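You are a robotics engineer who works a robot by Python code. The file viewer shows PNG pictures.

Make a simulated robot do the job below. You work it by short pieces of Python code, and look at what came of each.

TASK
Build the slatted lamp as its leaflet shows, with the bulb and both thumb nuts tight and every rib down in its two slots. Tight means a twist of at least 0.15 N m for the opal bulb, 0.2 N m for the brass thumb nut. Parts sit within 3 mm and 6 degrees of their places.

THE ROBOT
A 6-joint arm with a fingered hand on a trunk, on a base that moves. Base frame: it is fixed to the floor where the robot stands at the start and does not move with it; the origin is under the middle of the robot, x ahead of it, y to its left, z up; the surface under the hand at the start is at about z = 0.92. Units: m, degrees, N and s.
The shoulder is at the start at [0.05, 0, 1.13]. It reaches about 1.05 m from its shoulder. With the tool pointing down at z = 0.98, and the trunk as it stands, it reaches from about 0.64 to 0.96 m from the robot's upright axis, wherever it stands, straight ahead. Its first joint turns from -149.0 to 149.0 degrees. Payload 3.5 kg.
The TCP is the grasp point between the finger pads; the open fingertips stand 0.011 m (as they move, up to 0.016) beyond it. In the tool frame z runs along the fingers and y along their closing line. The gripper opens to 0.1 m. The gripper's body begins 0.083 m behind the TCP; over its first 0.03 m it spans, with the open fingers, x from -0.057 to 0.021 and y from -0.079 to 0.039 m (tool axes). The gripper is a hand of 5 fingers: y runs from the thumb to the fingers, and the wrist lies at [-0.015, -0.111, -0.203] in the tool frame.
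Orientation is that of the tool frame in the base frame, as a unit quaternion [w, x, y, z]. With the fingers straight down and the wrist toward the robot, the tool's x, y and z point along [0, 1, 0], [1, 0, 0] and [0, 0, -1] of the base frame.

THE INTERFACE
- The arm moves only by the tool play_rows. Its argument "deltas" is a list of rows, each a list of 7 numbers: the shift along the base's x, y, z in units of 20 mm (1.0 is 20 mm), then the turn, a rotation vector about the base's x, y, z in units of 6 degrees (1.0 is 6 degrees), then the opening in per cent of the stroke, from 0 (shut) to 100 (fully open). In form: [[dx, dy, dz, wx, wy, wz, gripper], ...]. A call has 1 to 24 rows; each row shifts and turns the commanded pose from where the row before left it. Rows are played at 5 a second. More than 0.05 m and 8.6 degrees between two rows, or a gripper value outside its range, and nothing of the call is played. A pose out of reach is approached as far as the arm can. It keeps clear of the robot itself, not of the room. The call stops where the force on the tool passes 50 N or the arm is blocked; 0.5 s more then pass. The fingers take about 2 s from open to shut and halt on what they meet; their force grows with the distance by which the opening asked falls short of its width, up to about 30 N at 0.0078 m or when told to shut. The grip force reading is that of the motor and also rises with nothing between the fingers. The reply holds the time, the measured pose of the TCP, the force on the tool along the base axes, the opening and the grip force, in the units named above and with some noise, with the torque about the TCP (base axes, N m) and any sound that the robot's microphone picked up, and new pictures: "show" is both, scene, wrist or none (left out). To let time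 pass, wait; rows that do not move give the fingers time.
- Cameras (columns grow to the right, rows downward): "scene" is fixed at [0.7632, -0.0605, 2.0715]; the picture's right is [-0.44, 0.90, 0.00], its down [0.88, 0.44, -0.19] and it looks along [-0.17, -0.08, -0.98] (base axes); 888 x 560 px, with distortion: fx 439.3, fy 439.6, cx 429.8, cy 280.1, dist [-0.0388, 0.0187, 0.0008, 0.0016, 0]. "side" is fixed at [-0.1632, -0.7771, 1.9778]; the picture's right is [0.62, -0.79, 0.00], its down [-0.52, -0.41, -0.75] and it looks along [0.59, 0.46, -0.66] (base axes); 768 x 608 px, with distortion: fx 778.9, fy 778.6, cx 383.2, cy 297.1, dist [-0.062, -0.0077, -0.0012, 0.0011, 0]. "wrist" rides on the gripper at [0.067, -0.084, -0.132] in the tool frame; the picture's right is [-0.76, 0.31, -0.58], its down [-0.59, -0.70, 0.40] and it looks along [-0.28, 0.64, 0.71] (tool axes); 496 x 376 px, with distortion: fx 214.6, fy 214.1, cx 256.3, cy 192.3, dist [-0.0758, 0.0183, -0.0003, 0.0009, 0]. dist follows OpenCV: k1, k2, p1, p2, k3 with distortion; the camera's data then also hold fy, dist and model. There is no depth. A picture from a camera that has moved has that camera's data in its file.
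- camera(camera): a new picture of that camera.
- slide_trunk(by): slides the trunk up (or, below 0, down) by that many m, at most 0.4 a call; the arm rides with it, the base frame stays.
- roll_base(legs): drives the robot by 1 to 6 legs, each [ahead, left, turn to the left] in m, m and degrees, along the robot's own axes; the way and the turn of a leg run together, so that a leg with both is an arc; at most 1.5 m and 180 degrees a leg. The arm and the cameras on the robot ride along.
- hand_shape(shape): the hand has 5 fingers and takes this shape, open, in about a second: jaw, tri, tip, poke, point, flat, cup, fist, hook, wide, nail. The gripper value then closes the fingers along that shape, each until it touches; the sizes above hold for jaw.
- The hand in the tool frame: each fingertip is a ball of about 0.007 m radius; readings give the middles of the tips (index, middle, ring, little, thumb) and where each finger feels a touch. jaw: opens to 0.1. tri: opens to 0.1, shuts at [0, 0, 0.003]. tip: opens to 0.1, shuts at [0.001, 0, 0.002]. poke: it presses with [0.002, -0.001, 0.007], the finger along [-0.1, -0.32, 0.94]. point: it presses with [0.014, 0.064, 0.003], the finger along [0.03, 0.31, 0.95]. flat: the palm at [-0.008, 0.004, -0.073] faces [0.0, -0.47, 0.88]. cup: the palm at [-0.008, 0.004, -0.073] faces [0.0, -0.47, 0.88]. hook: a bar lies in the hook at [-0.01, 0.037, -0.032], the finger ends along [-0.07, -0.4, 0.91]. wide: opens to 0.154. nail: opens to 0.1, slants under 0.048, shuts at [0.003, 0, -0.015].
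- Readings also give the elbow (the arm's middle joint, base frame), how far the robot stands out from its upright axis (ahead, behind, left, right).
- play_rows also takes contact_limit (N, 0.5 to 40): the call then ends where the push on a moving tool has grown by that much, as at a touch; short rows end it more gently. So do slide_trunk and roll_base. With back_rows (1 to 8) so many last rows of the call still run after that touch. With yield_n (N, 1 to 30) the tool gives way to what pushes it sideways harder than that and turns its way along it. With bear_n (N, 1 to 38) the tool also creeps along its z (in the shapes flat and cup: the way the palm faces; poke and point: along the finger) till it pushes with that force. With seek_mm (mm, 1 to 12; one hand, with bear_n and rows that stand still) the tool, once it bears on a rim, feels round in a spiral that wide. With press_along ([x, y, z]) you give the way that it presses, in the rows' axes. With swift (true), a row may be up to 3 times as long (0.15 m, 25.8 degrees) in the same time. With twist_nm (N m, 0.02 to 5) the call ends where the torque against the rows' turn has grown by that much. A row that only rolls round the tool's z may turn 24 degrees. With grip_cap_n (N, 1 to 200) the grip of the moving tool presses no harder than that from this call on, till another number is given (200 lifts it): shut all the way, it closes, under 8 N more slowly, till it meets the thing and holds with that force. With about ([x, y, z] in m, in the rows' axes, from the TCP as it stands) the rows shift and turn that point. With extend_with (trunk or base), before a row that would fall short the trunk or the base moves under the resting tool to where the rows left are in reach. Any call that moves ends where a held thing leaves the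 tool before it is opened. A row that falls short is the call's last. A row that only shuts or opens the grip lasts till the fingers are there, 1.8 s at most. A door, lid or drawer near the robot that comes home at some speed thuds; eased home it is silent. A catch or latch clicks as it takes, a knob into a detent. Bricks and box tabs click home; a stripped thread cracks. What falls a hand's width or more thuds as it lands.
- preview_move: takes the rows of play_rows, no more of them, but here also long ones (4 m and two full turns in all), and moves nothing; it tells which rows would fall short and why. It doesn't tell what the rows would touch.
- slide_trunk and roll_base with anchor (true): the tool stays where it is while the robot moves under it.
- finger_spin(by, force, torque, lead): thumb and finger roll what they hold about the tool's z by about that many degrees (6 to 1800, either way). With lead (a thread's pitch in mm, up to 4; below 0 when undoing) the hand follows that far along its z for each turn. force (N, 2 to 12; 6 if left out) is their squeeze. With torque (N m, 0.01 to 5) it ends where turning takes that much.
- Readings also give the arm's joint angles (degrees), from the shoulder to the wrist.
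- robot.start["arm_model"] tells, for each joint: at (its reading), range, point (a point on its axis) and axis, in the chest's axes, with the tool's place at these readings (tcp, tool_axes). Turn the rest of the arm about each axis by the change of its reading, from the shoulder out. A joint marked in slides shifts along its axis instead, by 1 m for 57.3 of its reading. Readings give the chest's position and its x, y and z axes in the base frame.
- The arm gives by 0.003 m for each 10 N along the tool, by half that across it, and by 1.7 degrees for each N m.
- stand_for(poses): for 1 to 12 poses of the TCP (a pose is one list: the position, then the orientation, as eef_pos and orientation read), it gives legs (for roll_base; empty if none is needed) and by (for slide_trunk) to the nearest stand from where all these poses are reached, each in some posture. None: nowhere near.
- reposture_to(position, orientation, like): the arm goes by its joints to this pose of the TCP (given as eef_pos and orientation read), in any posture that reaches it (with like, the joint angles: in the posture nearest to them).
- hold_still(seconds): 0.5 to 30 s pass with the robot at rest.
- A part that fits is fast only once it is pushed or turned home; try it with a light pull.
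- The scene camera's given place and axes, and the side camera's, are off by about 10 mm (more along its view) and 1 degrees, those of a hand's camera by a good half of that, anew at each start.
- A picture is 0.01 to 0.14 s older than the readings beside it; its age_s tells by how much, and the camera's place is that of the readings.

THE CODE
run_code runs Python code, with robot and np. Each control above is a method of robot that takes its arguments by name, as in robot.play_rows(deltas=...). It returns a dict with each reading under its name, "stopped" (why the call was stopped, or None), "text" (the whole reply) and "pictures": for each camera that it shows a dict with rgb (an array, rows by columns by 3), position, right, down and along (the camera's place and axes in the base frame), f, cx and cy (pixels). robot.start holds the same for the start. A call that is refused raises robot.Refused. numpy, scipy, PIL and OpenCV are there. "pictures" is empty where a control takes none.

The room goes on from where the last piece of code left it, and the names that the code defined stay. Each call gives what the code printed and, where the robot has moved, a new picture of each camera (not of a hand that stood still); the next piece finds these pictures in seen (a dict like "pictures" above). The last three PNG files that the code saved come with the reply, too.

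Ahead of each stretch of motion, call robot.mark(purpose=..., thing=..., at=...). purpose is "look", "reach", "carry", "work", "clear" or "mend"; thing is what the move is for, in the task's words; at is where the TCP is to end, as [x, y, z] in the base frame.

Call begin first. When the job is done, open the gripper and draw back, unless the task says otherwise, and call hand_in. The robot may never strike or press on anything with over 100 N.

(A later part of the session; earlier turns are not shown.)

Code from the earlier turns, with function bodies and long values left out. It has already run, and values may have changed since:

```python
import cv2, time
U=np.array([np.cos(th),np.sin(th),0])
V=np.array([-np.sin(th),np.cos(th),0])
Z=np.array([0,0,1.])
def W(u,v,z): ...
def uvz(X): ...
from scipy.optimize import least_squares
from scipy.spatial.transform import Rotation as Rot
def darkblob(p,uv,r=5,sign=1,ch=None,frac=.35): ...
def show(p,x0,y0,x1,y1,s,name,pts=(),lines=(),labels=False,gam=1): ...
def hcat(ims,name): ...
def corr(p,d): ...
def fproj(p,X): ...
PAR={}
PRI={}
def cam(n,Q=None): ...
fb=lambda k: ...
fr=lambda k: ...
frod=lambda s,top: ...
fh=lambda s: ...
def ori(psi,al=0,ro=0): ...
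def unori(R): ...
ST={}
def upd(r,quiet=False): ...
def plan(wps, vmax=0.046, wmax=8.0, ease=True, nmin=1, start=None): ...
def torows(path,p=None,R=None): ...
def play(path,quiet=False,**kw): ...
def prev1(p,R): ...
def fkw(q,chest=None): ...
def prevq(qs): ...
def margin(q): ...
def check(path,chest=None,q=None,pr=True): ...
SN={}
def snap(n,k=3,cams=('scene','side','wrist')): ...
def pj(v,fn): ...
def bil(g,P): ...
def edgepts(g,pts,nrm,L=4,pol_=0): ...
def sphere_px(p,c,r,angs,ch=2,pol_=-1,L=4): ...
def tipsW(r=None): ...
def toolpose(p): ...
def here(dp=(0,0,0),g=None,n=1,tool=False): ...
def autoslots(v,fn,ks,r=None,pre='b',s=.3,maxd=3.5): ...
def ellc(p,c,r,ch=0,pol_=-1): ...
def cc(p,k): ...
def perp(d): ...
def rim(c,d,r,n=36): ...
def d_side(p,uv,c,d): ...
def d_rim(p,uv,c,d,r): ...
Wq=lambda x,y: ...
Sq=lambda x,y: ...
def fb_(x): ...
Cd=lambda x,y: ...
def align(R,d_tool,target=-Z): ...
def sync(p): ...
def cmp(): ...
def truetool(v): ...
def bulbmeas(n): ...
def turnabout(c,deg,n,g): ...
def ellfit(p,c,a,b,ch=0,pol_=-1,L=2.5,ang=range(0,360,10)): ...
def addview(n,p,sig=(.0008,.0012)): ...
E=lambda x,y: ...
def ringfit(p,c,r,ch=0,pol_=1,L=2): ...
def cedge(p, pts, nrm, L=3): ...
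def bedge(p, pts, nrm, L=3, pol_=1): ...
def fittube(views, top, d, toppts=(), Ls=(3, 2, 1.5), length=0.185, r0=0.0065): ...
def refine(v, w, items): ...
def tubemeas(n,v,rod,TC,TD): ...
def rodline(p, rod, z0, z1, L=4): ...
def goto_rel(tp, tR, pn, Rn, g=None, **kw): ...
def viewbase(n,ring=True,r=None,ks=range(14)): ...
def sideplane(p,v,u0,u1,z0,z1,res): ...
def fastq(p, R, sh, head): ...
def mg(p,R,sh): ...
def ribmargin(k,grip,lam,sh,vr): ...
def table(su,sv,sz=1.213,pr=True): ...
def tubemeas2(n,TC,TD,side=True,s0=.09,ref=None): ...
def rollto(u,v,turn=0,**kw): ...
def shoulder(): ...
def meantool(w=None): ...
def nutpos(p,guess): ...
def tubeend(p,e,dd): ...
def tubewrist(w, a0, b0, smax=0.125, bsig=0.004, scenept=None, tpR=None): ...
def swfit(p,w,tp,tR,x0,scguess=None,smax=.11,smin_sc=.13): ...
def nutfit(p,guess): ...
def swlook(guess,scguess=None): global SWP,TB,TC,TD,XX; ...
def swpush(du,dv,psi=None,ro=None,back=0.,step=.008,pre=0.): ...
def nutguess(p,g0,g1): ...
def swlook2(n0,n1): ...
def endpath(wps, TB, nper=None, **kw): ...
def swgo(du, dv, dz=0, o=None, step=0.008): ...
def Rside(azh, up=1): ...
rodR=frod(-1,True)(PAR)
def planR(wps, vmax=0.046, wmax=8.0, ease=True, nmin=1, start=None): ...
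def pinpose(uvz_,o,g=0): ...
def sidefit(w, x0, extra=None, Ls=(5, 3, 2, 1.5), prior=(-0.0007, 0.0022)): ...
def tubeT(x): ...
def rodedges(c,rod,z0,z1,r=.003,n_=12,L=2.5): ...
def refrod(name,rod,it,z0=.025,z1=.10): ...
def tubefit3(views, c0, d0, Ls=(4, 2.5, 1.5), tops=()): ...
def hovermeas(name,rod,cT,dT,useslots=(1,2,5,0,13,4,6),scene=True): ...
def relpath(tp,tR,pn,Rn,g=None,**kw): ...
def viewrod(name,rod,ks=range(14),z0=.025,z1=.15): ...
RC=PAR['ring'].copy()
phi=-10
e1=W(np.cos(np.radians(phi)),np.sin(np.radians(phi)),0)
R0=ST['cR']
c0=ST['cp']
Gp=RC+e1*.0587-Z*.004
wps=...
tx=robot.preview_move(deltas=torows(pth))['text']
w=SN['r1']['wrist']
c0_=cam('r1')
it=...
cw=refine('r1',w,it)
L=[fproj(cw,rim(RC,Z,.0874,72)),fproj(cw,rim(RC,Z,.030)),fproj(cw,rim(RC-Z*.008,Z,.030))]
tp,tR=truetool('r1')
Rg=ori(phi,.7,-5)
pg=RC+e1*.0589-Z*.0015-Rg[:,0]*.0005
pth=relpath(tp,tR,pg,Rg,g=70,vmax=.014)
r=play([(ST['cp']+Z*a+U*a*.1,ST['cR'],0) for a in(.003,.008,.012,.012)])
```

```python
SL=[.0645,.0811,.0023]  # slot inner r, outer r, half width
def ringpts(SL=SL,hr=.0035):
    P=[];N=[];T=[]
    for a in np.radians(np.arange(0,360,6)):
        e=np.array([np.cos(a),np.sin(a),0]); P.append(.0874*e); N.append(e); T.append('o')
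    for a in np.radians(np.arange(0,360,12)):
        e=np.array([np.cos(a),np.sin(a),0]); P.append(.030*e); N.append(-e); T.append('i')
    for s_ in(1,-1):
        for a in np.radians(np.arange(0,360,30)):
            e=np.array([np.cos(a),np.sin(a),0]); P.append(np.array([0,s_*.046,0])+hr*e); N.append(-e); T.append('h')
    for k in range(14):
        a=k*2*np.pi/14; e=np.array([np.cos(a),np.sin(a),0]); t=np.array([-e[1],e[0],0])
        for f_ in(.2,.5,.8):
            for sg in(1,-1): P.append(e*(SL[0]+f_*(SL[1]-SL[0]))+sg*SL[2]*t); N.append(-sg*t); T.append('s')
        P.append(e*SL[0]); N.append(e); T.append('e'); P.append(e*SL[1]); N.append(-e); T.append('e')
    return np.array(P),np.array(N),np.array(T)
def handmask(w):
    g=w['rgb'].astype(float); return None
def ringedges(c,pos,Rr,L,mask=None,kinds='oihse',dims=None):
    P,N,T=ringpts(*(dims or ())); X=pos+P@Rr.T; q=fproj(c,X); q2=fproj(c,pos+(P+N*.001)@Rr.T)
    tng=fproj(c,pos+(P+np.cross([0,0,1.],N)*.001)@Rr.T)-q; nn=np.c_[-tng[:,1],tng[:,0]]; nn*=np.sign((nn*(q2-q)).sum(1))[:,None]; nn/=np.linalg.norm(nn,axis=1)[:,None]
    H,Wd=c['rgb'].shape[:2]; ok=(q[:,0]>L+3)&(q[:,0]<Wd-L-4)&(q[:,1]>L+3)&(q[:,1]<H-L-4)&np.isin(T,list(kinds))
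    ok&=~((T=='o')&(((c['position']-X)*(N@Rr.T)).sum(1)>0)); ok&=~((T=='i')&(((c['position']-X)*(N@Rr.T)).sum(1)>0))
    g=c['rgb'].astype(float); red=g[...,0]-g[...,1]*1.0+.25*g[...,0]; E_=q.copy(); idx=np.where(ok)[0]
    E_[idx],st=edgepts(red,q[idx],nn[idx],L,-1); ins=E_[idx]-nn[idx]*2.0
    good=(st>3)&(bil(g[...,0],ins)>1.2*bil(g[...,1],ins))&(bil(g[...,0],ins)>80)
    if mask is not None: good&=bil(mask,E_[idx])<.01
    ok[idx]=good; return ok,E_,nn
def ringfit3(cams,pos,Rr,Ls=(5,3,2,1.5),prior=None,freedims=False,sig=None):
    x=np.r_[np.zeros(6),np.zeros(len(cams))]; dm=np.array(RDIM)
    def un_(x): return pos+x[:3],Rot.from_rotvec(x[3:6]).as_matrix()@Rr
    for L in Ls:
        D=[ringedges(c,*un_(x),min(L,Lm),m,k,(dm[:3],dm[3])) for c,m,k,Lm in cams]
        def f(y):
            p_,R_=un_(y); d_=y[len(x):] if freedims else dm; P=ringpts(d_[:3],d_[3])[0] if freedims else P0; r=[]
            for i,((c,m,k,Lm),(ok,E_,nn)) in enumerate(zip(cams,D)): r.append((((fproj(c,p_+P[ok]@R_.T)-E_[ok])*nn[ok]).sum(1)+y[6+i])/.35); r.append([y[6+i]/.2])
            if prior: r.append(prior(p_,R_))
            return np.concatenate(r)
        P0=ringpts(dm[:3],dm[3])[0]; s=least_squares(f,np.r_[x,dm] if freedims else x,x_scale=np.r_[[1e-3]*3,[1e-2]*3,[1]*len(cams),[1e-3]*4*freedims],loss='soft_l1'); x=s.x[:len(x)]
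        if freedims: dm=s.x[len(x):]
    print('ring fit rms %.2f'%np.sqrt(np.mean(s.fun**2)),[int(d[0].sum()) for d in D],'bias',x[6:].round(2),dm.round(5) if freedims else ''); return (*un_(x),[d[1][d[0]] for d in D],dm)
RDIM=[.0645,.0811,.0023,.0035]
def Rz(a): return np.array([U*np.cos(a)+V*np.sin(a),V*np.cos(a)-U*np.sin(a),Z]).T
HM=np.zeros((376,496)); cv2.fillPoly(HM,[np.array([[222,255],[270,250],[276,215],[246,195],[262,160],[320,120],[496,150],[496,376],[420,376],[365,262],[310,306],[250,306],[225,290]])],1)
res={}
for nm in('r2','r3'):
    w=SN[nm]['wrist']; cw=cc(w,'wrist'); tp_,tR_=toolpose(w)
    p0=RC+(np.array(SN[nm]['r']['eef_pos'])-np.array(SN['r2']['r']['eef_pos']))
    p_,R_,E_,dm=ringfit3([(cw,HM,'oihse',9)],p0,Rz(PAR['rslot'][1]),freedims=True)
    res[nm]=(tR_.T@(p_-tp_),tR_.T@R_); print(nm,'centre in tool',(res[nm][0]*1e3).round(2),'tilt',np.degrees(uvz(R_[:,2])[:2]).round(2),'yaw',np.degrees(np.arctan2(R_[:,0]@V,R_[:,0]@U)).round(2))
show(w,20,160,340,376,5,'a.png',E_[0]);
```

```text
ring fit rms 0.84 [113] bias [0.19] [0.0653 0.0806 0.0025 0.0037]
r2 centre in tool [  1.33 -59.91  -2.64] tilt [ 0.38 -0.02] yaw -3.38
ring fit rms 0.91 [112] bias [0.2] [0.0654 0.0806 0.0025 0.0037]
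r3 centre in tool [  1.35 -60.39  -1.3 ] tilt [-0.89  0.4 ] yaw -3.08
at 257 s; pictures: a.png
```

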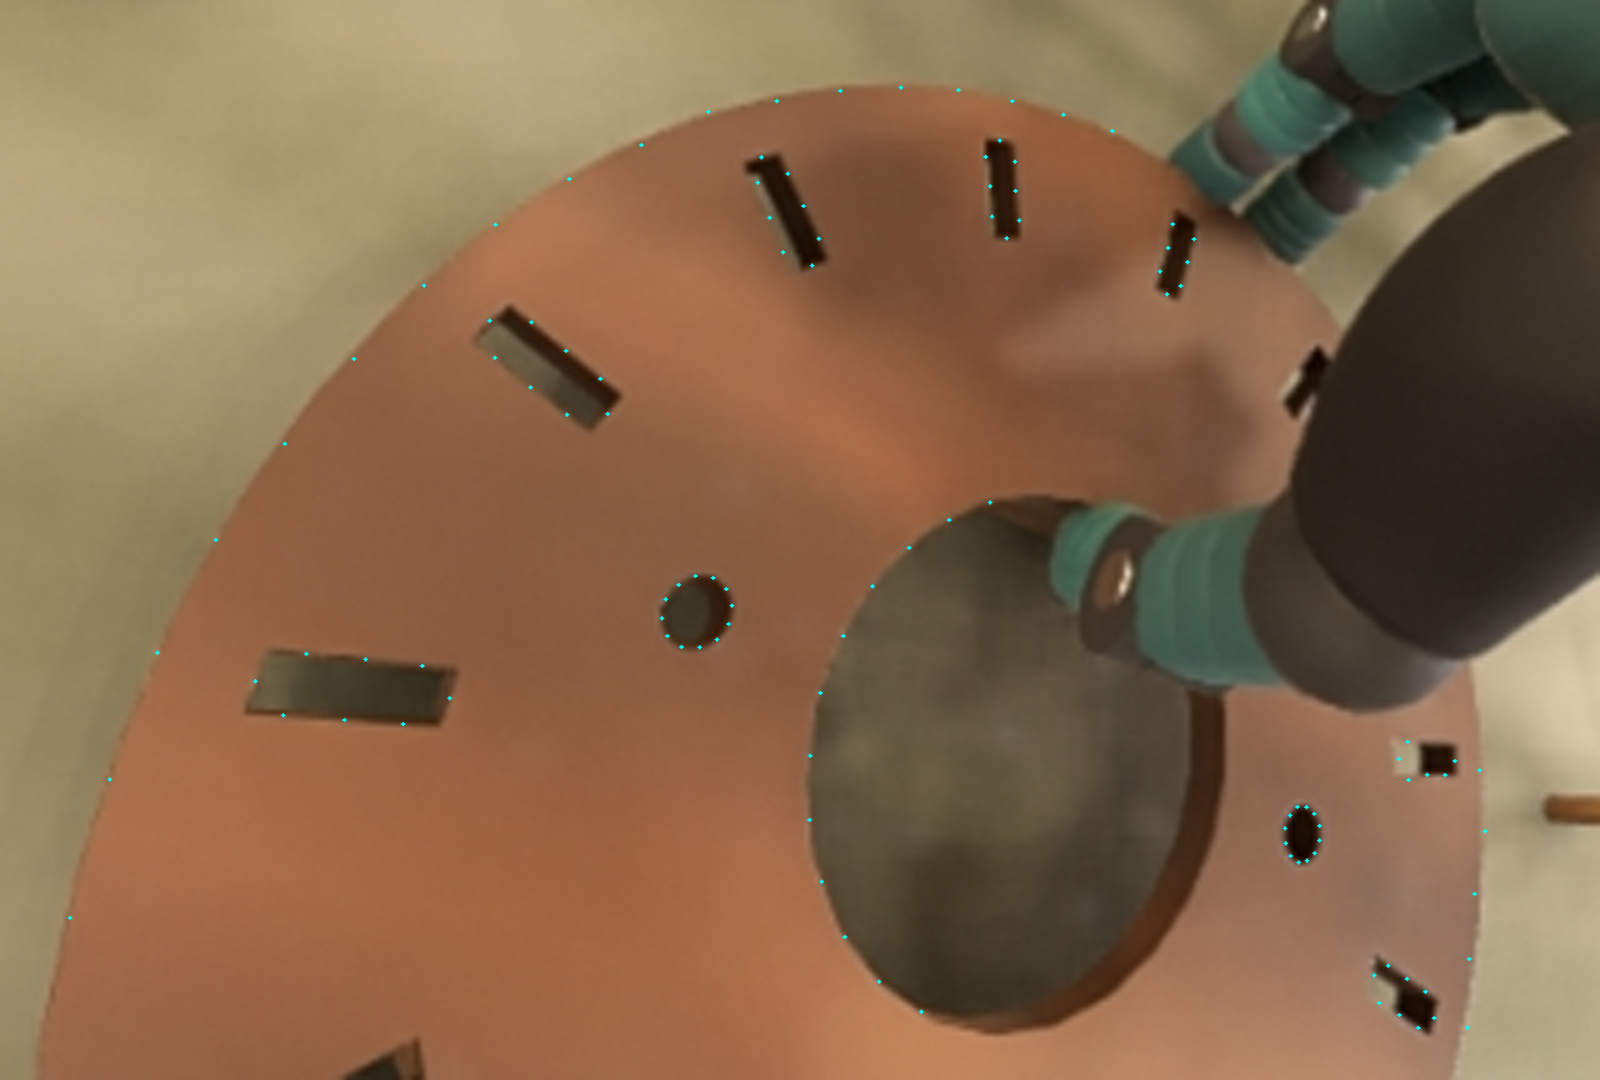

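```python
RDIM=list(dm); rc_t,rR_t=res['r3']; LB=PAR['base'].copy(); RL=Rz(PAR['bslot'][1]); ZT=PAR['rod'][1]
def ringtool(zbot,rc_t,rR_t): Rn=RL@rR_t.T; return np.r_[LB[:2],zbot+.008]-Rn@rc_t,Rn
pf,Rf=ringtool(ZT+.010,rc_t,rR_t); print(uvz(pf),unori(Rf),mg(pf,Rf,shoulder()))
wps=[(ST['cp']+W(.006,.02,.06),ST['cR'],0),(W(.668,.09,1.17),Rf,0),(pf+W(0,-.09,.018),Rf,0),(pf,Rf,0)]
pth=planR(wps,vmax=.04); print(check(pth,pr=False)[0],len(pth),[uvz(p).round(3).tolist() for p,_,_ in pth]); tx=robot.preview_move(deltas=torows(pth))['text']; print(tx[:60])
if tx.startswith('every'):
    r=play(pth+[pth[-1]]); s=snap('r4',3)
```

```text
[0.6734 0.3143 1.1857] [-7.351  -0.3048 -4.7944] 2.302924434110647
2.5023347288952813 14 [[0.652, -0.058, 0.991], [0.656, -0.045, 1.027], [0.659, -0.027, 1.06], [0.662, -0.005, 1.09], [0.664, 0.02, 1.119], [0.665, 0.048, 1.144], [0.667, 0.08, 1.165], [0.669, 0.115, 1.18], [0.671, 0.151, 1.192], [0.672, 0.188, 1.2], [0.673, 0.225, 1.204], [0.674, 0.263, 1.2], [0.674, 0.3, 1.191], [0.673, 0.314, 1.186]]
every row is in reach
fingertips at the last pose, as now be
t 261.2 uvz [0.6731 0.3131 1.1868] ori [-7.43 -0.32 -4.66] F [-0.4 -0.3 -1.1] T [ 0.02 -0.05 -0.01] w 0.048 gf 18.2 q [-39.6, 103.2, 0.0, 18.7, -34.8, -90.2, 60.3]  
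  > touch: [[0.0094, 0.0269, 0.004], [-0.0086, 0.0271, 0.0039], -, -, [0.001, -0.0313, 0.0027]]
  > joints allow a turn about the tool's z of: [0.0, -110.0]
   err mm [-0.3 -1.2  1.1]
at 261 s; pictures: scene, wrist, side
```

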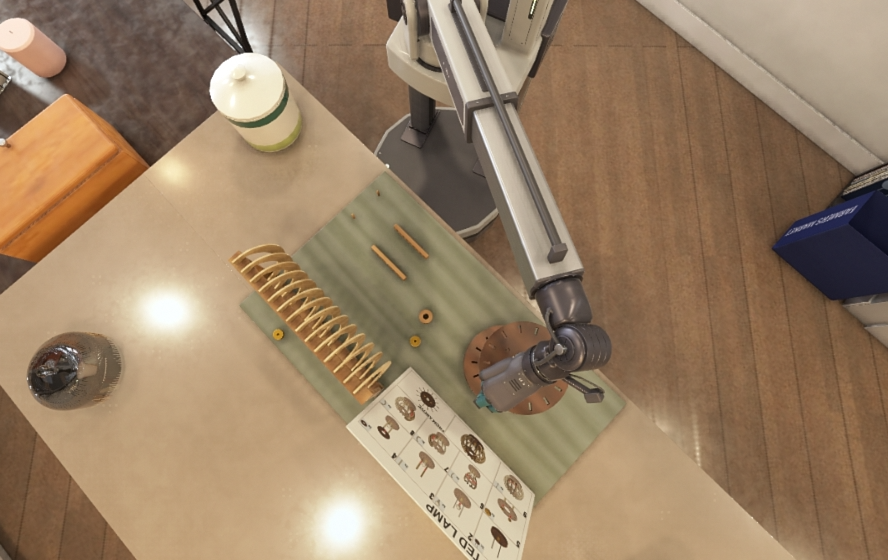

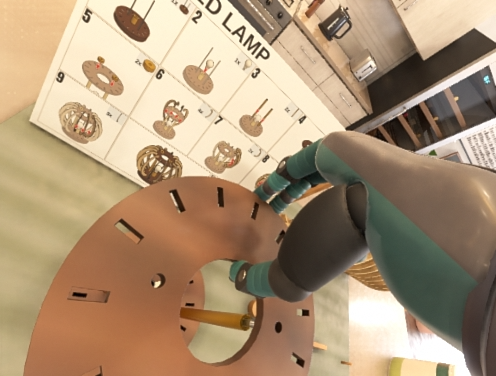

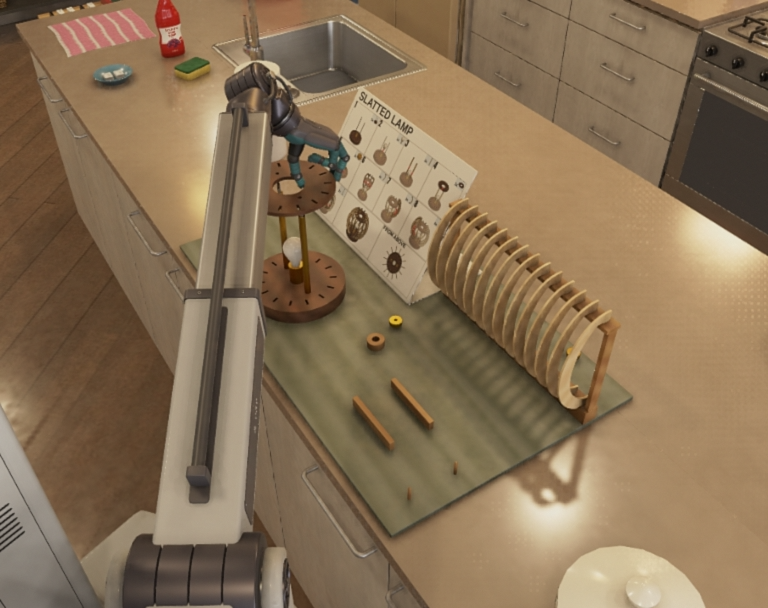

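```python
rodL=frod(1,True)(PAR)
def ringview(nm,cw,p_,R_,E_=None):
    s=SN[nm]; cs=cc(s['side'],'side'); cn=cc(s['scene'],'scene'); L=[]
    for rod in(rodR,rodL): L+=[fproj(cw,rim(rod,Z,.0025)),fproj(cw,rim(np.r_[rod[:2],1.1465],Z,.0061)),fproj(cw,np.array([rod,np.r_[rod[:2],.9615]]))]
    q2=fproj(cs,p_)[0]; q3=fproj(cn,p_)[0]
    show(cw,60,245,320,376,7,'a.png',fproj(cw,np.array([fb(k)(PAR) for k in range(14)])),L,gam=.8)
    hcat([show(cs,q2[0]-30,q2[1]-40,q2[0]+55,q2[1]+45,9,None,E_[1] if E_ else [],gam=.7),show(cn,q3[0]-50,q3[1]-52,q3[0]+50,q3[1]+52,8,None,E_[2] if E_ else [],gam=.7)],'b.png')
w=SN['r4']['wrist']; cw=cc(w,'wrist'); tp_,tR_=toolpose(w)
p_,R_,E_,_=ringfit3([(cw,HM,'oihse',9)],tp_+tR_@rc_t,tR_@rR_t); rc_t,rR_t=tR_.T@(p_-tp_),tR_.T@R_
def ringrep(p_,R_): print('ring centre off',(uvz(p_-np.r_[LB[:2],ZT+.008])*1e3).round(2),'tilt',np.degrees(uvz(R_[:,2])[:2]).round(2),'holes off',[(uvz(p_+R_@[0,s_*.046,-.008]-rod)*1e3).round(2).tolist() for s_,rod in((-1,rodR),(1,rodL))])
print((rc_t*1e3).round(2)); ringrep(p_,R_)
cs=cc(SN['r4']['side'],'side'); cn=cc(SN['r4']['scene'],'scene'); P=ringpts()[0]
ringview('r4',cw,p_,R_,[0,fproj(cs,p_+P[:60]@R_.T),fproj(cn,p_+P[:60]@R_.T)])
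```

```text
ring fit rms 1.44 [110] bias [0.12] 
[  2.35 -60.55  -1.09]
ring centre off [ 1.2   1.38 11.13] tilt [-0.13 -0.97] holes off [[0.61, 1.48, 10.35], [1.82, 1.54, 11.91]]
at 261 s; pictures: a.png, b.png
```

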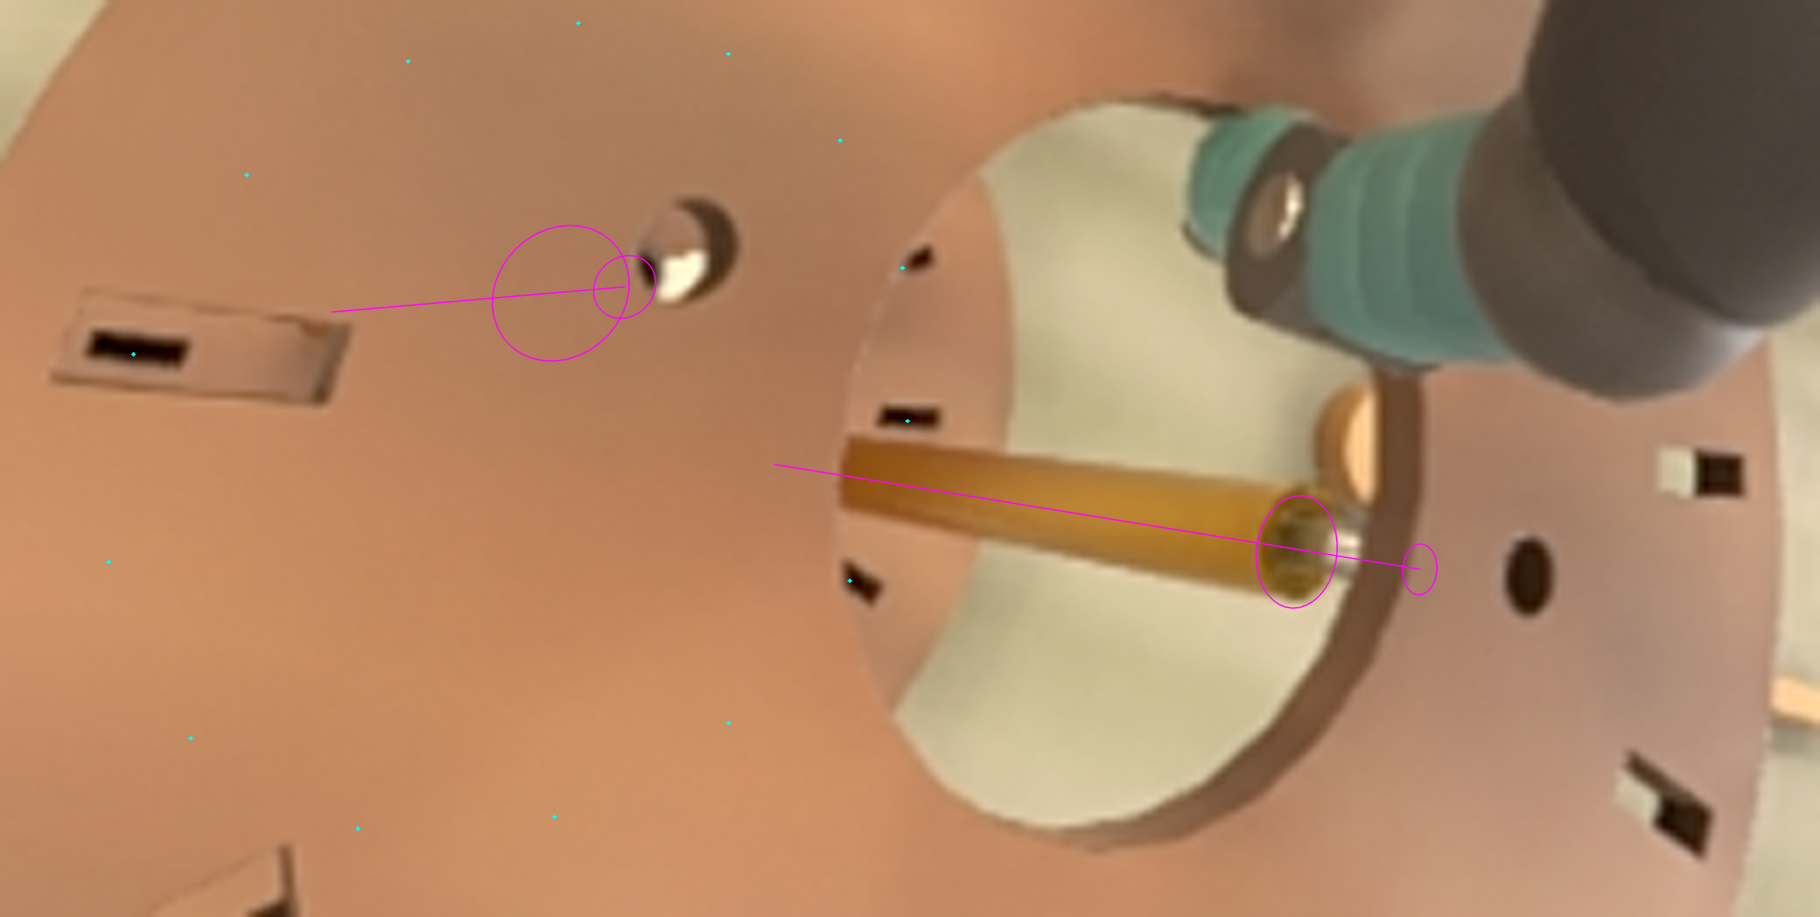

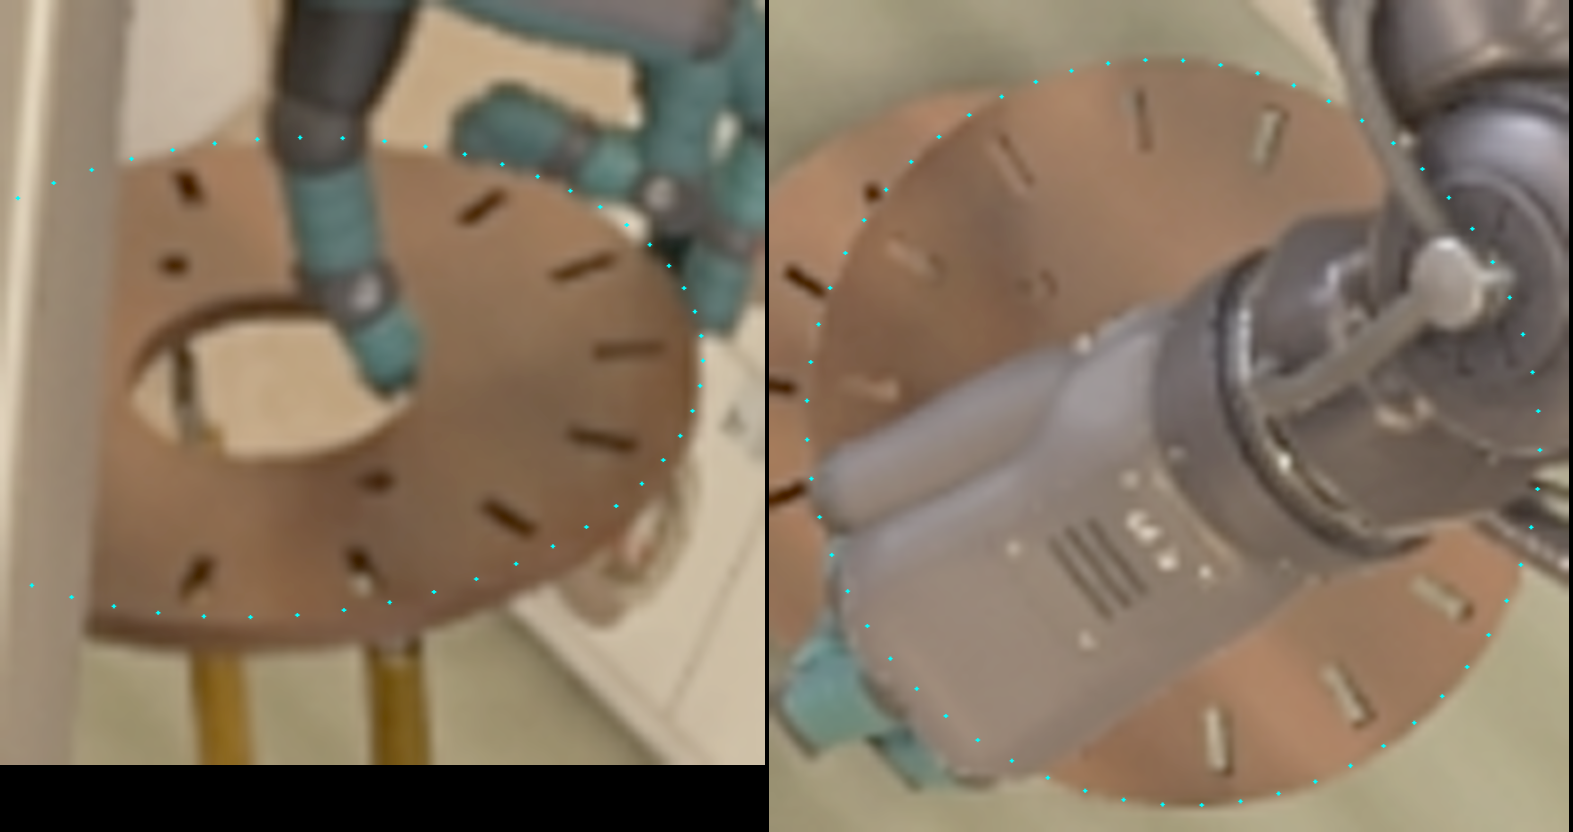

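```python
def ringjoint(nm,rc_t,rR_t,bslots=(3,11),sslots=(0,1,12,13),usescene=True,tubez=(1.01,1.135),pic=True):
    s=SN[nm]; w=s['wrist']; addview(nm,w,sig=(.001,.002)); c0=cam(nm); cs=cc(s['side'],'side'); cn=cc(s['scene'],'scene'); tp_,tR_=toolpose(c0)
    pos,Rr=tp_+tR_@rc_t,tR_@rR_t; P0=ringpts(RDIM[:3],RDIM[3])[0]; x=np.zeros(14)
    def un_(x): return pos+x[:3],Rot.from_rotvec(x[3:6]).as_matrix()@Rr,corr(w,PAR['wrist']+x[6:12])
    B=[]
    for k in bslots:
        X=fb(k)(PAR); q=fproj(c0,X)[0]; b=darkblob(w,q,8 if k<7 else 5,frac=.5); B.append((X,b)); 
    print('base slots',[(k,(b-fproj(c0,X)[0]).round(1).tolist()) for k,(X,b) in zip(bslots,B)])
    top=np.r_[rodR[:2],tubez[1]]; Cc,mid,_=rodedges(c0,top,0,tubez[1]-tubez[0],r=.0061,L=2.5); q=fproj(c0,Cc); tt=q[-1]-q[0]; nt=np.array([-tt[1],tt[0]])/np.linalg.norm(tt)
    SS=[np.array([np.cos(k*2*np.pi/14),np.sin(k*2*np.pi/14),0])*.073 for k in sslots]+[np.array([0,.046,0]),np.array([0,-.046,0])]; SS=np.array(SS)
    for L in(4,2.5,1.5):
        p_,R_,cw=un_(x); Dw=ringedges(cw,p_,R_,L,HM,'oihse',(RDIM[:3],RDIM[3])); 
        g=w['rgb'].astype(float); o_=Dw[1]+Dw[2]*2; i_=Dw[1]-Dw[2]*2; idx=np.where(Dw[0])[0]; con=np.abs(np.array([bil(g[...,c_],o_[idx])-bil(g[...,c_],i_[idx]) for c_ in range(3)])).max(0); Dw[0][idx[con<28]]=False
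        Dn=ringedges(cn,p_,R_,min(L,2),None,'o'); g=s['scene']['rgb'].astype(float); idx=np.where(Dn[0])[0]; o_=Dn[1][idx]+Dn[2][idx]*2.5; Dn[0][idx[~((bil(g[...,1],o_)>.93*bil(g[...,0],o_))&(bil(g[...,1],o_)>1.15*bil(g[...,2],o_)))]]=False
        qs=np.array([darkblob(s['side'],q,5 if i<len(sslots) else 3,frac=.35) for i,q in enumerate(fproj(cs,p_+SS@R_.T))])
        def f(y):
            p_,R_,cw=un_(y); r=[(((fproj(cw,p_+P0[Dw[0]]@R_.T)-Dw[1][Dw[0]])*Dw[2][Dw[0]]).sum(1)+y[12])/.4,[y[12]/.2,y[13]/.2],y[6:12]/PRI['d_'+nm][1]]
            if usescene: r.append((((fproj(cn,p_+P0[Dn[0]]@R_.T)-Dn[1][Dn[0]])*Dn[2][Dn[0]]).sum(1)+y[13])/.8)
            r.append(((fproj(cs,p_+SS@R_.T)-qs)/.25).ravel()); r+= [(fproj(cw,X)[0]-b)/.25 for X,b in B]; r.append((fproj(cw,Cc)-mid)@nt/1.0)
            return np.concatenate(r)
        so=least_squares(f,x,x_scale=np.r_[[1e-3]*3,[1e-2]*3,[1e-3]*6,1,1],loss='soft_l1'); x=so.x
    p_,R_,cw=un_(x); PAR['d_'+nm]=x[6:12]; tp_,tR_=toolpose(cw); cov=np.linalg.pinv(so.jac.T@so.jac)
    print('rms %.2f'%np.sqrt(np.mean(so.fun**2)),Dw[0].sum(),Dn[0].sum(),'view',(x[6:12]*1e3).round(1),'sd',(np.sqrt(np.diag(cov))[:3]*1e3).round(2),'side res',(fproj(cs,p_+SS@R_.T)-qs).round(1).tolist(),'tube res',((fproj(cw,Cc)-mid)@nt).round(1),'slot res',[(fproj(cw,X)[0]-b).round(1).tolist() for X,b in B])
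    print('scene res',(((fproj(cn,p_+P0[Dn[0]]@R_.T)-Dn[1][Dn[0]])*Dn[2][Dn[0]]).sum(1)).round(1))
    ringrep(p_,R_)
    if pic: ringview(nm,cw,p_,R_,[0,np.vstack([qs,fproj(cs,p_+P0[:60]@R_.T)]),Dn[1][Dn[0]]])
    return tR_.T@(p_-tp_),tR_.T@R_,tp_,tR_
rc_t,rR_t,tp,tR=ringjoint('r4',rc_t,rR_t); print((rc_t*1e3).round(2))
```

```text
base slots [(3, [16.1, -1.5]), (11, [0.0, -0.4])]
rms 5.40 96 4 view [-0.1  1.  -0.  -0.9  3.   3.4] sd [0.32 0.38 0.36] side res [[0.2, 0.0], [0.1, -0.2], [-0.1, -0.0], [-0.3, 0.2], [-0.2, -0.0], [0.1, -0.1]] tube res [ 0.1  0.1 -0.   0.1  0.  -0.1  0.1  0.1  0.2  0.1  0.2  0.3] slot res [[-15.5, 0.3], [0.3, -0.3]]
scene res [-0.6 -1.  -0.9 -0.9]
ring centre off [ 0.24  0.99 10.59] tilt [-0.04 -1.19] holes off [[-0.04, 1.12, 9.64], [0.54, 1.19, 11.55]]
[  2.24 -57.22  -2.3 ]
at 261 s; pictures: a.png, b.png
```

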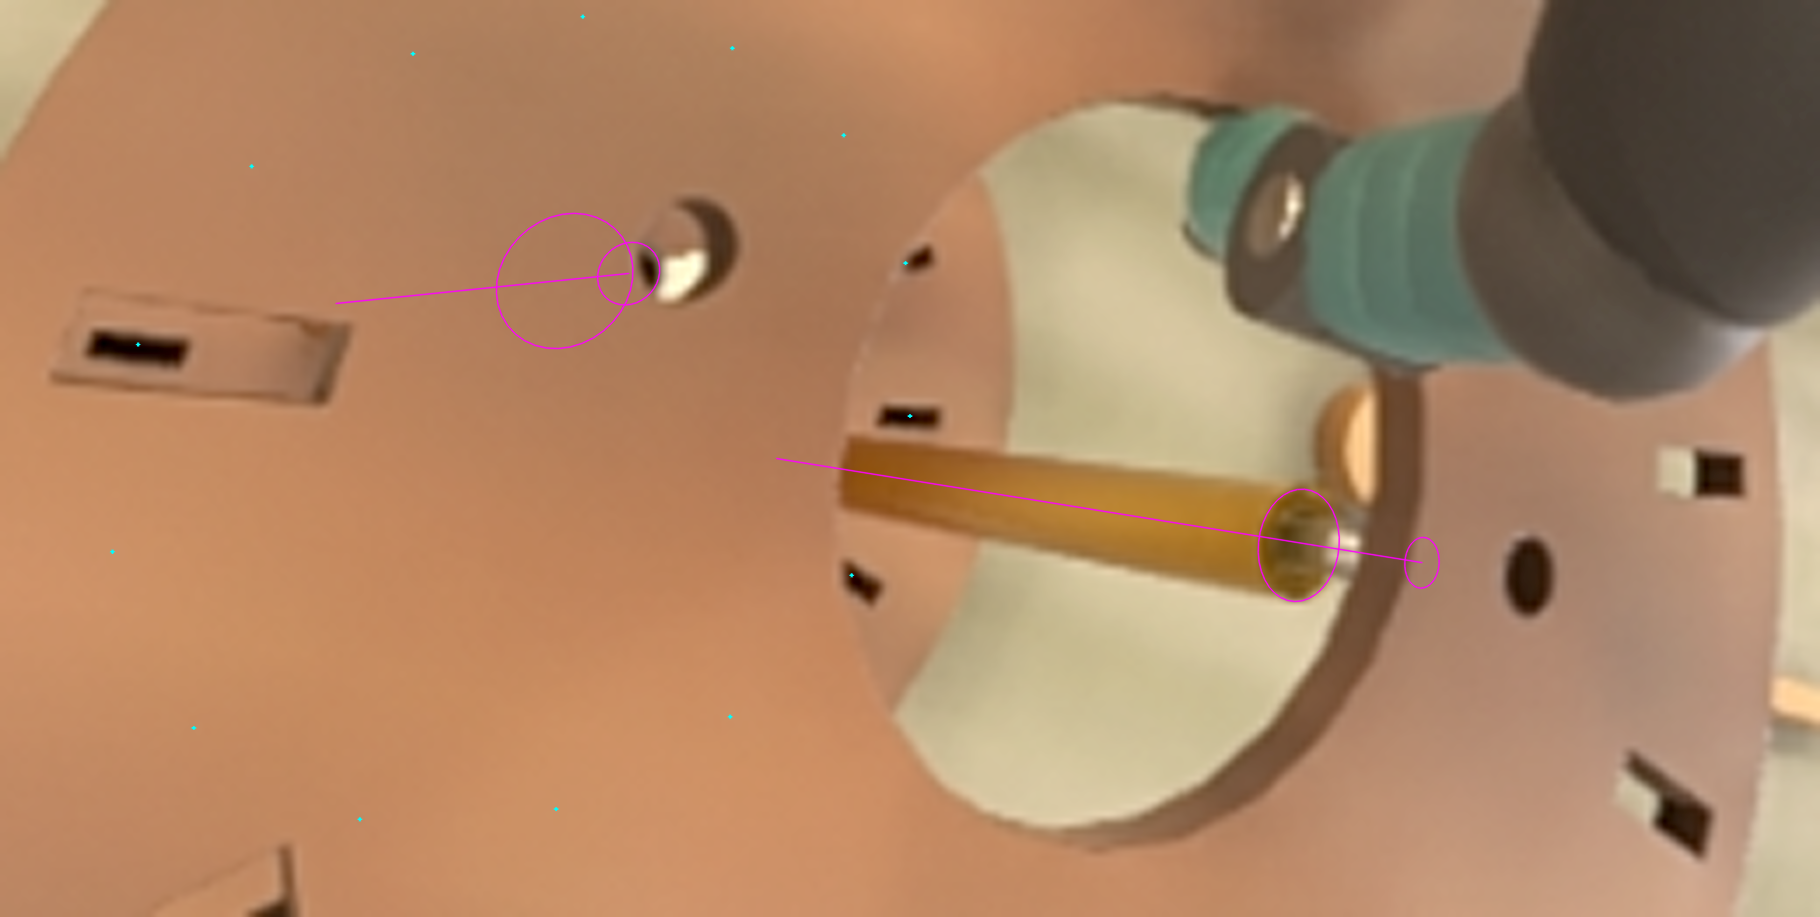

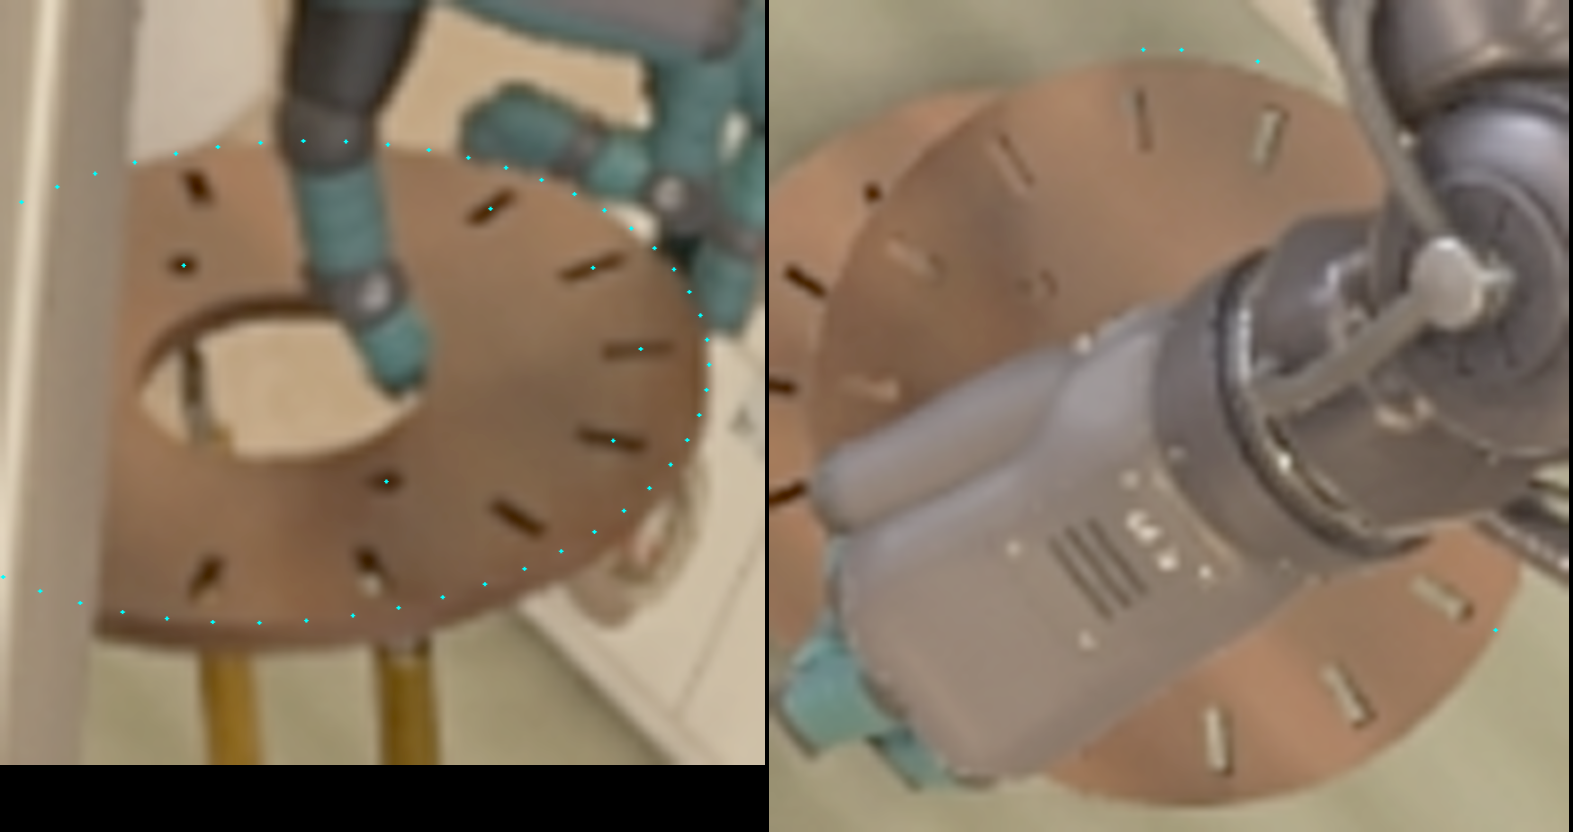

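```python
rc_t,rR_t,tp,tR=ringjoint('r4',rc_t,rR_t,bslots=(4,11),usescene=False,pic=False)
pf,Rf=ringtool(ZT+.003,rc_t,rR_t); pth=relpath(tp,tR,pf,Rf,nmin=2); r=play(pth+[pth[-1]]*2); snap('r5',3)
rc_t,rR_t,tp,tR=ringjoint('r5',rc_t,rR_t,bslots=(4,11),usescene=False); print((rc_t*1e3).round(2))
```

```text
base slots [(4, [0.5, -0.7]), (11, [0.0, -0.4])]
rms 1.07 96 3 view [-0.4  1.   0.  -0.5  0.5  0.5] sd [0.29 0.32 0.34] side res [[0.3, 0.0], [0.3, -0.2], [-0.2, -0.1], [-0.2, 0.2], [-0.0, -0.0], [-0.0, -0.1]] tube res [ 0.1  0.  -0.1 -0.  -0.1 -0.2 -0.1 -0.1  0.  -0.1 -0.   0. ] slot res [[-0.1, -0.0], [0.2, -0.1]]
scene res [-0.3 -1.  -0.9]
ring centre off [ 0.41  1.14 10.5 ] tilt [-0.17 -1.03] holes off [[-0.11, 1.25, 9.67], [0.97, 1.32, 11.34]]
t 262.1 uvz [0.6742 0.3155 1.1806] ori [-6.61 -0.04 -5.66] F [ 0.9  0.2 -0.9] T [-0.02 -0.08  0.01] w 0.048 gf 17.9 q [-39.7, 102.6, 0.0, 18.6, -35.2, -90.0, 59.5]  
  > mean force: [-0.23, -0.12, -1.26]
  > touch: [[0.009, 0.0269, 0.0042], [-0.0083, 0.0267, 0.0045], -, -, [0.0008, -0.03, 0.0035]]
  > joints allow a turn about the tool's z of: [0.0, -100.0]
   err mm [1.1 1.7 2.4]
base slots [(4, [3.9, 1.1]), (11, [0.6, 0.7])]
rms 1.35 98 4 view [-0.8 -0.9 -0.5 -0.5  1.3 -1.3] sd [0.35 0.43 0.41] side res [[-0.1, -0.0], [0.0, -0.1], [-0.1, 0.1], [-0.5, 0.1], [0.1, -0.3], [0.1, 0.0]] tube res [-0.1 -0.2 -0.1 -0.1 -0.1 -0.1 -0.1 -0.2 -0.1 -1.1 -1.  -0.3] slot res [[-2.3, -0.2], [0.5, -0.1]]
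scene res [-0.4 -0.4  0.5  0.2]
ring centre off [ 0.94 -1.15  3.61] tilt [ 0.01 -0.65] holes off [[1.42, -1.11, 3.09], [0.47, -1.02, 4.13]]
[  1.58 -56.67  -2.74]
at 262 s; pictures: scene, wrist, side, a.png, b.png
```

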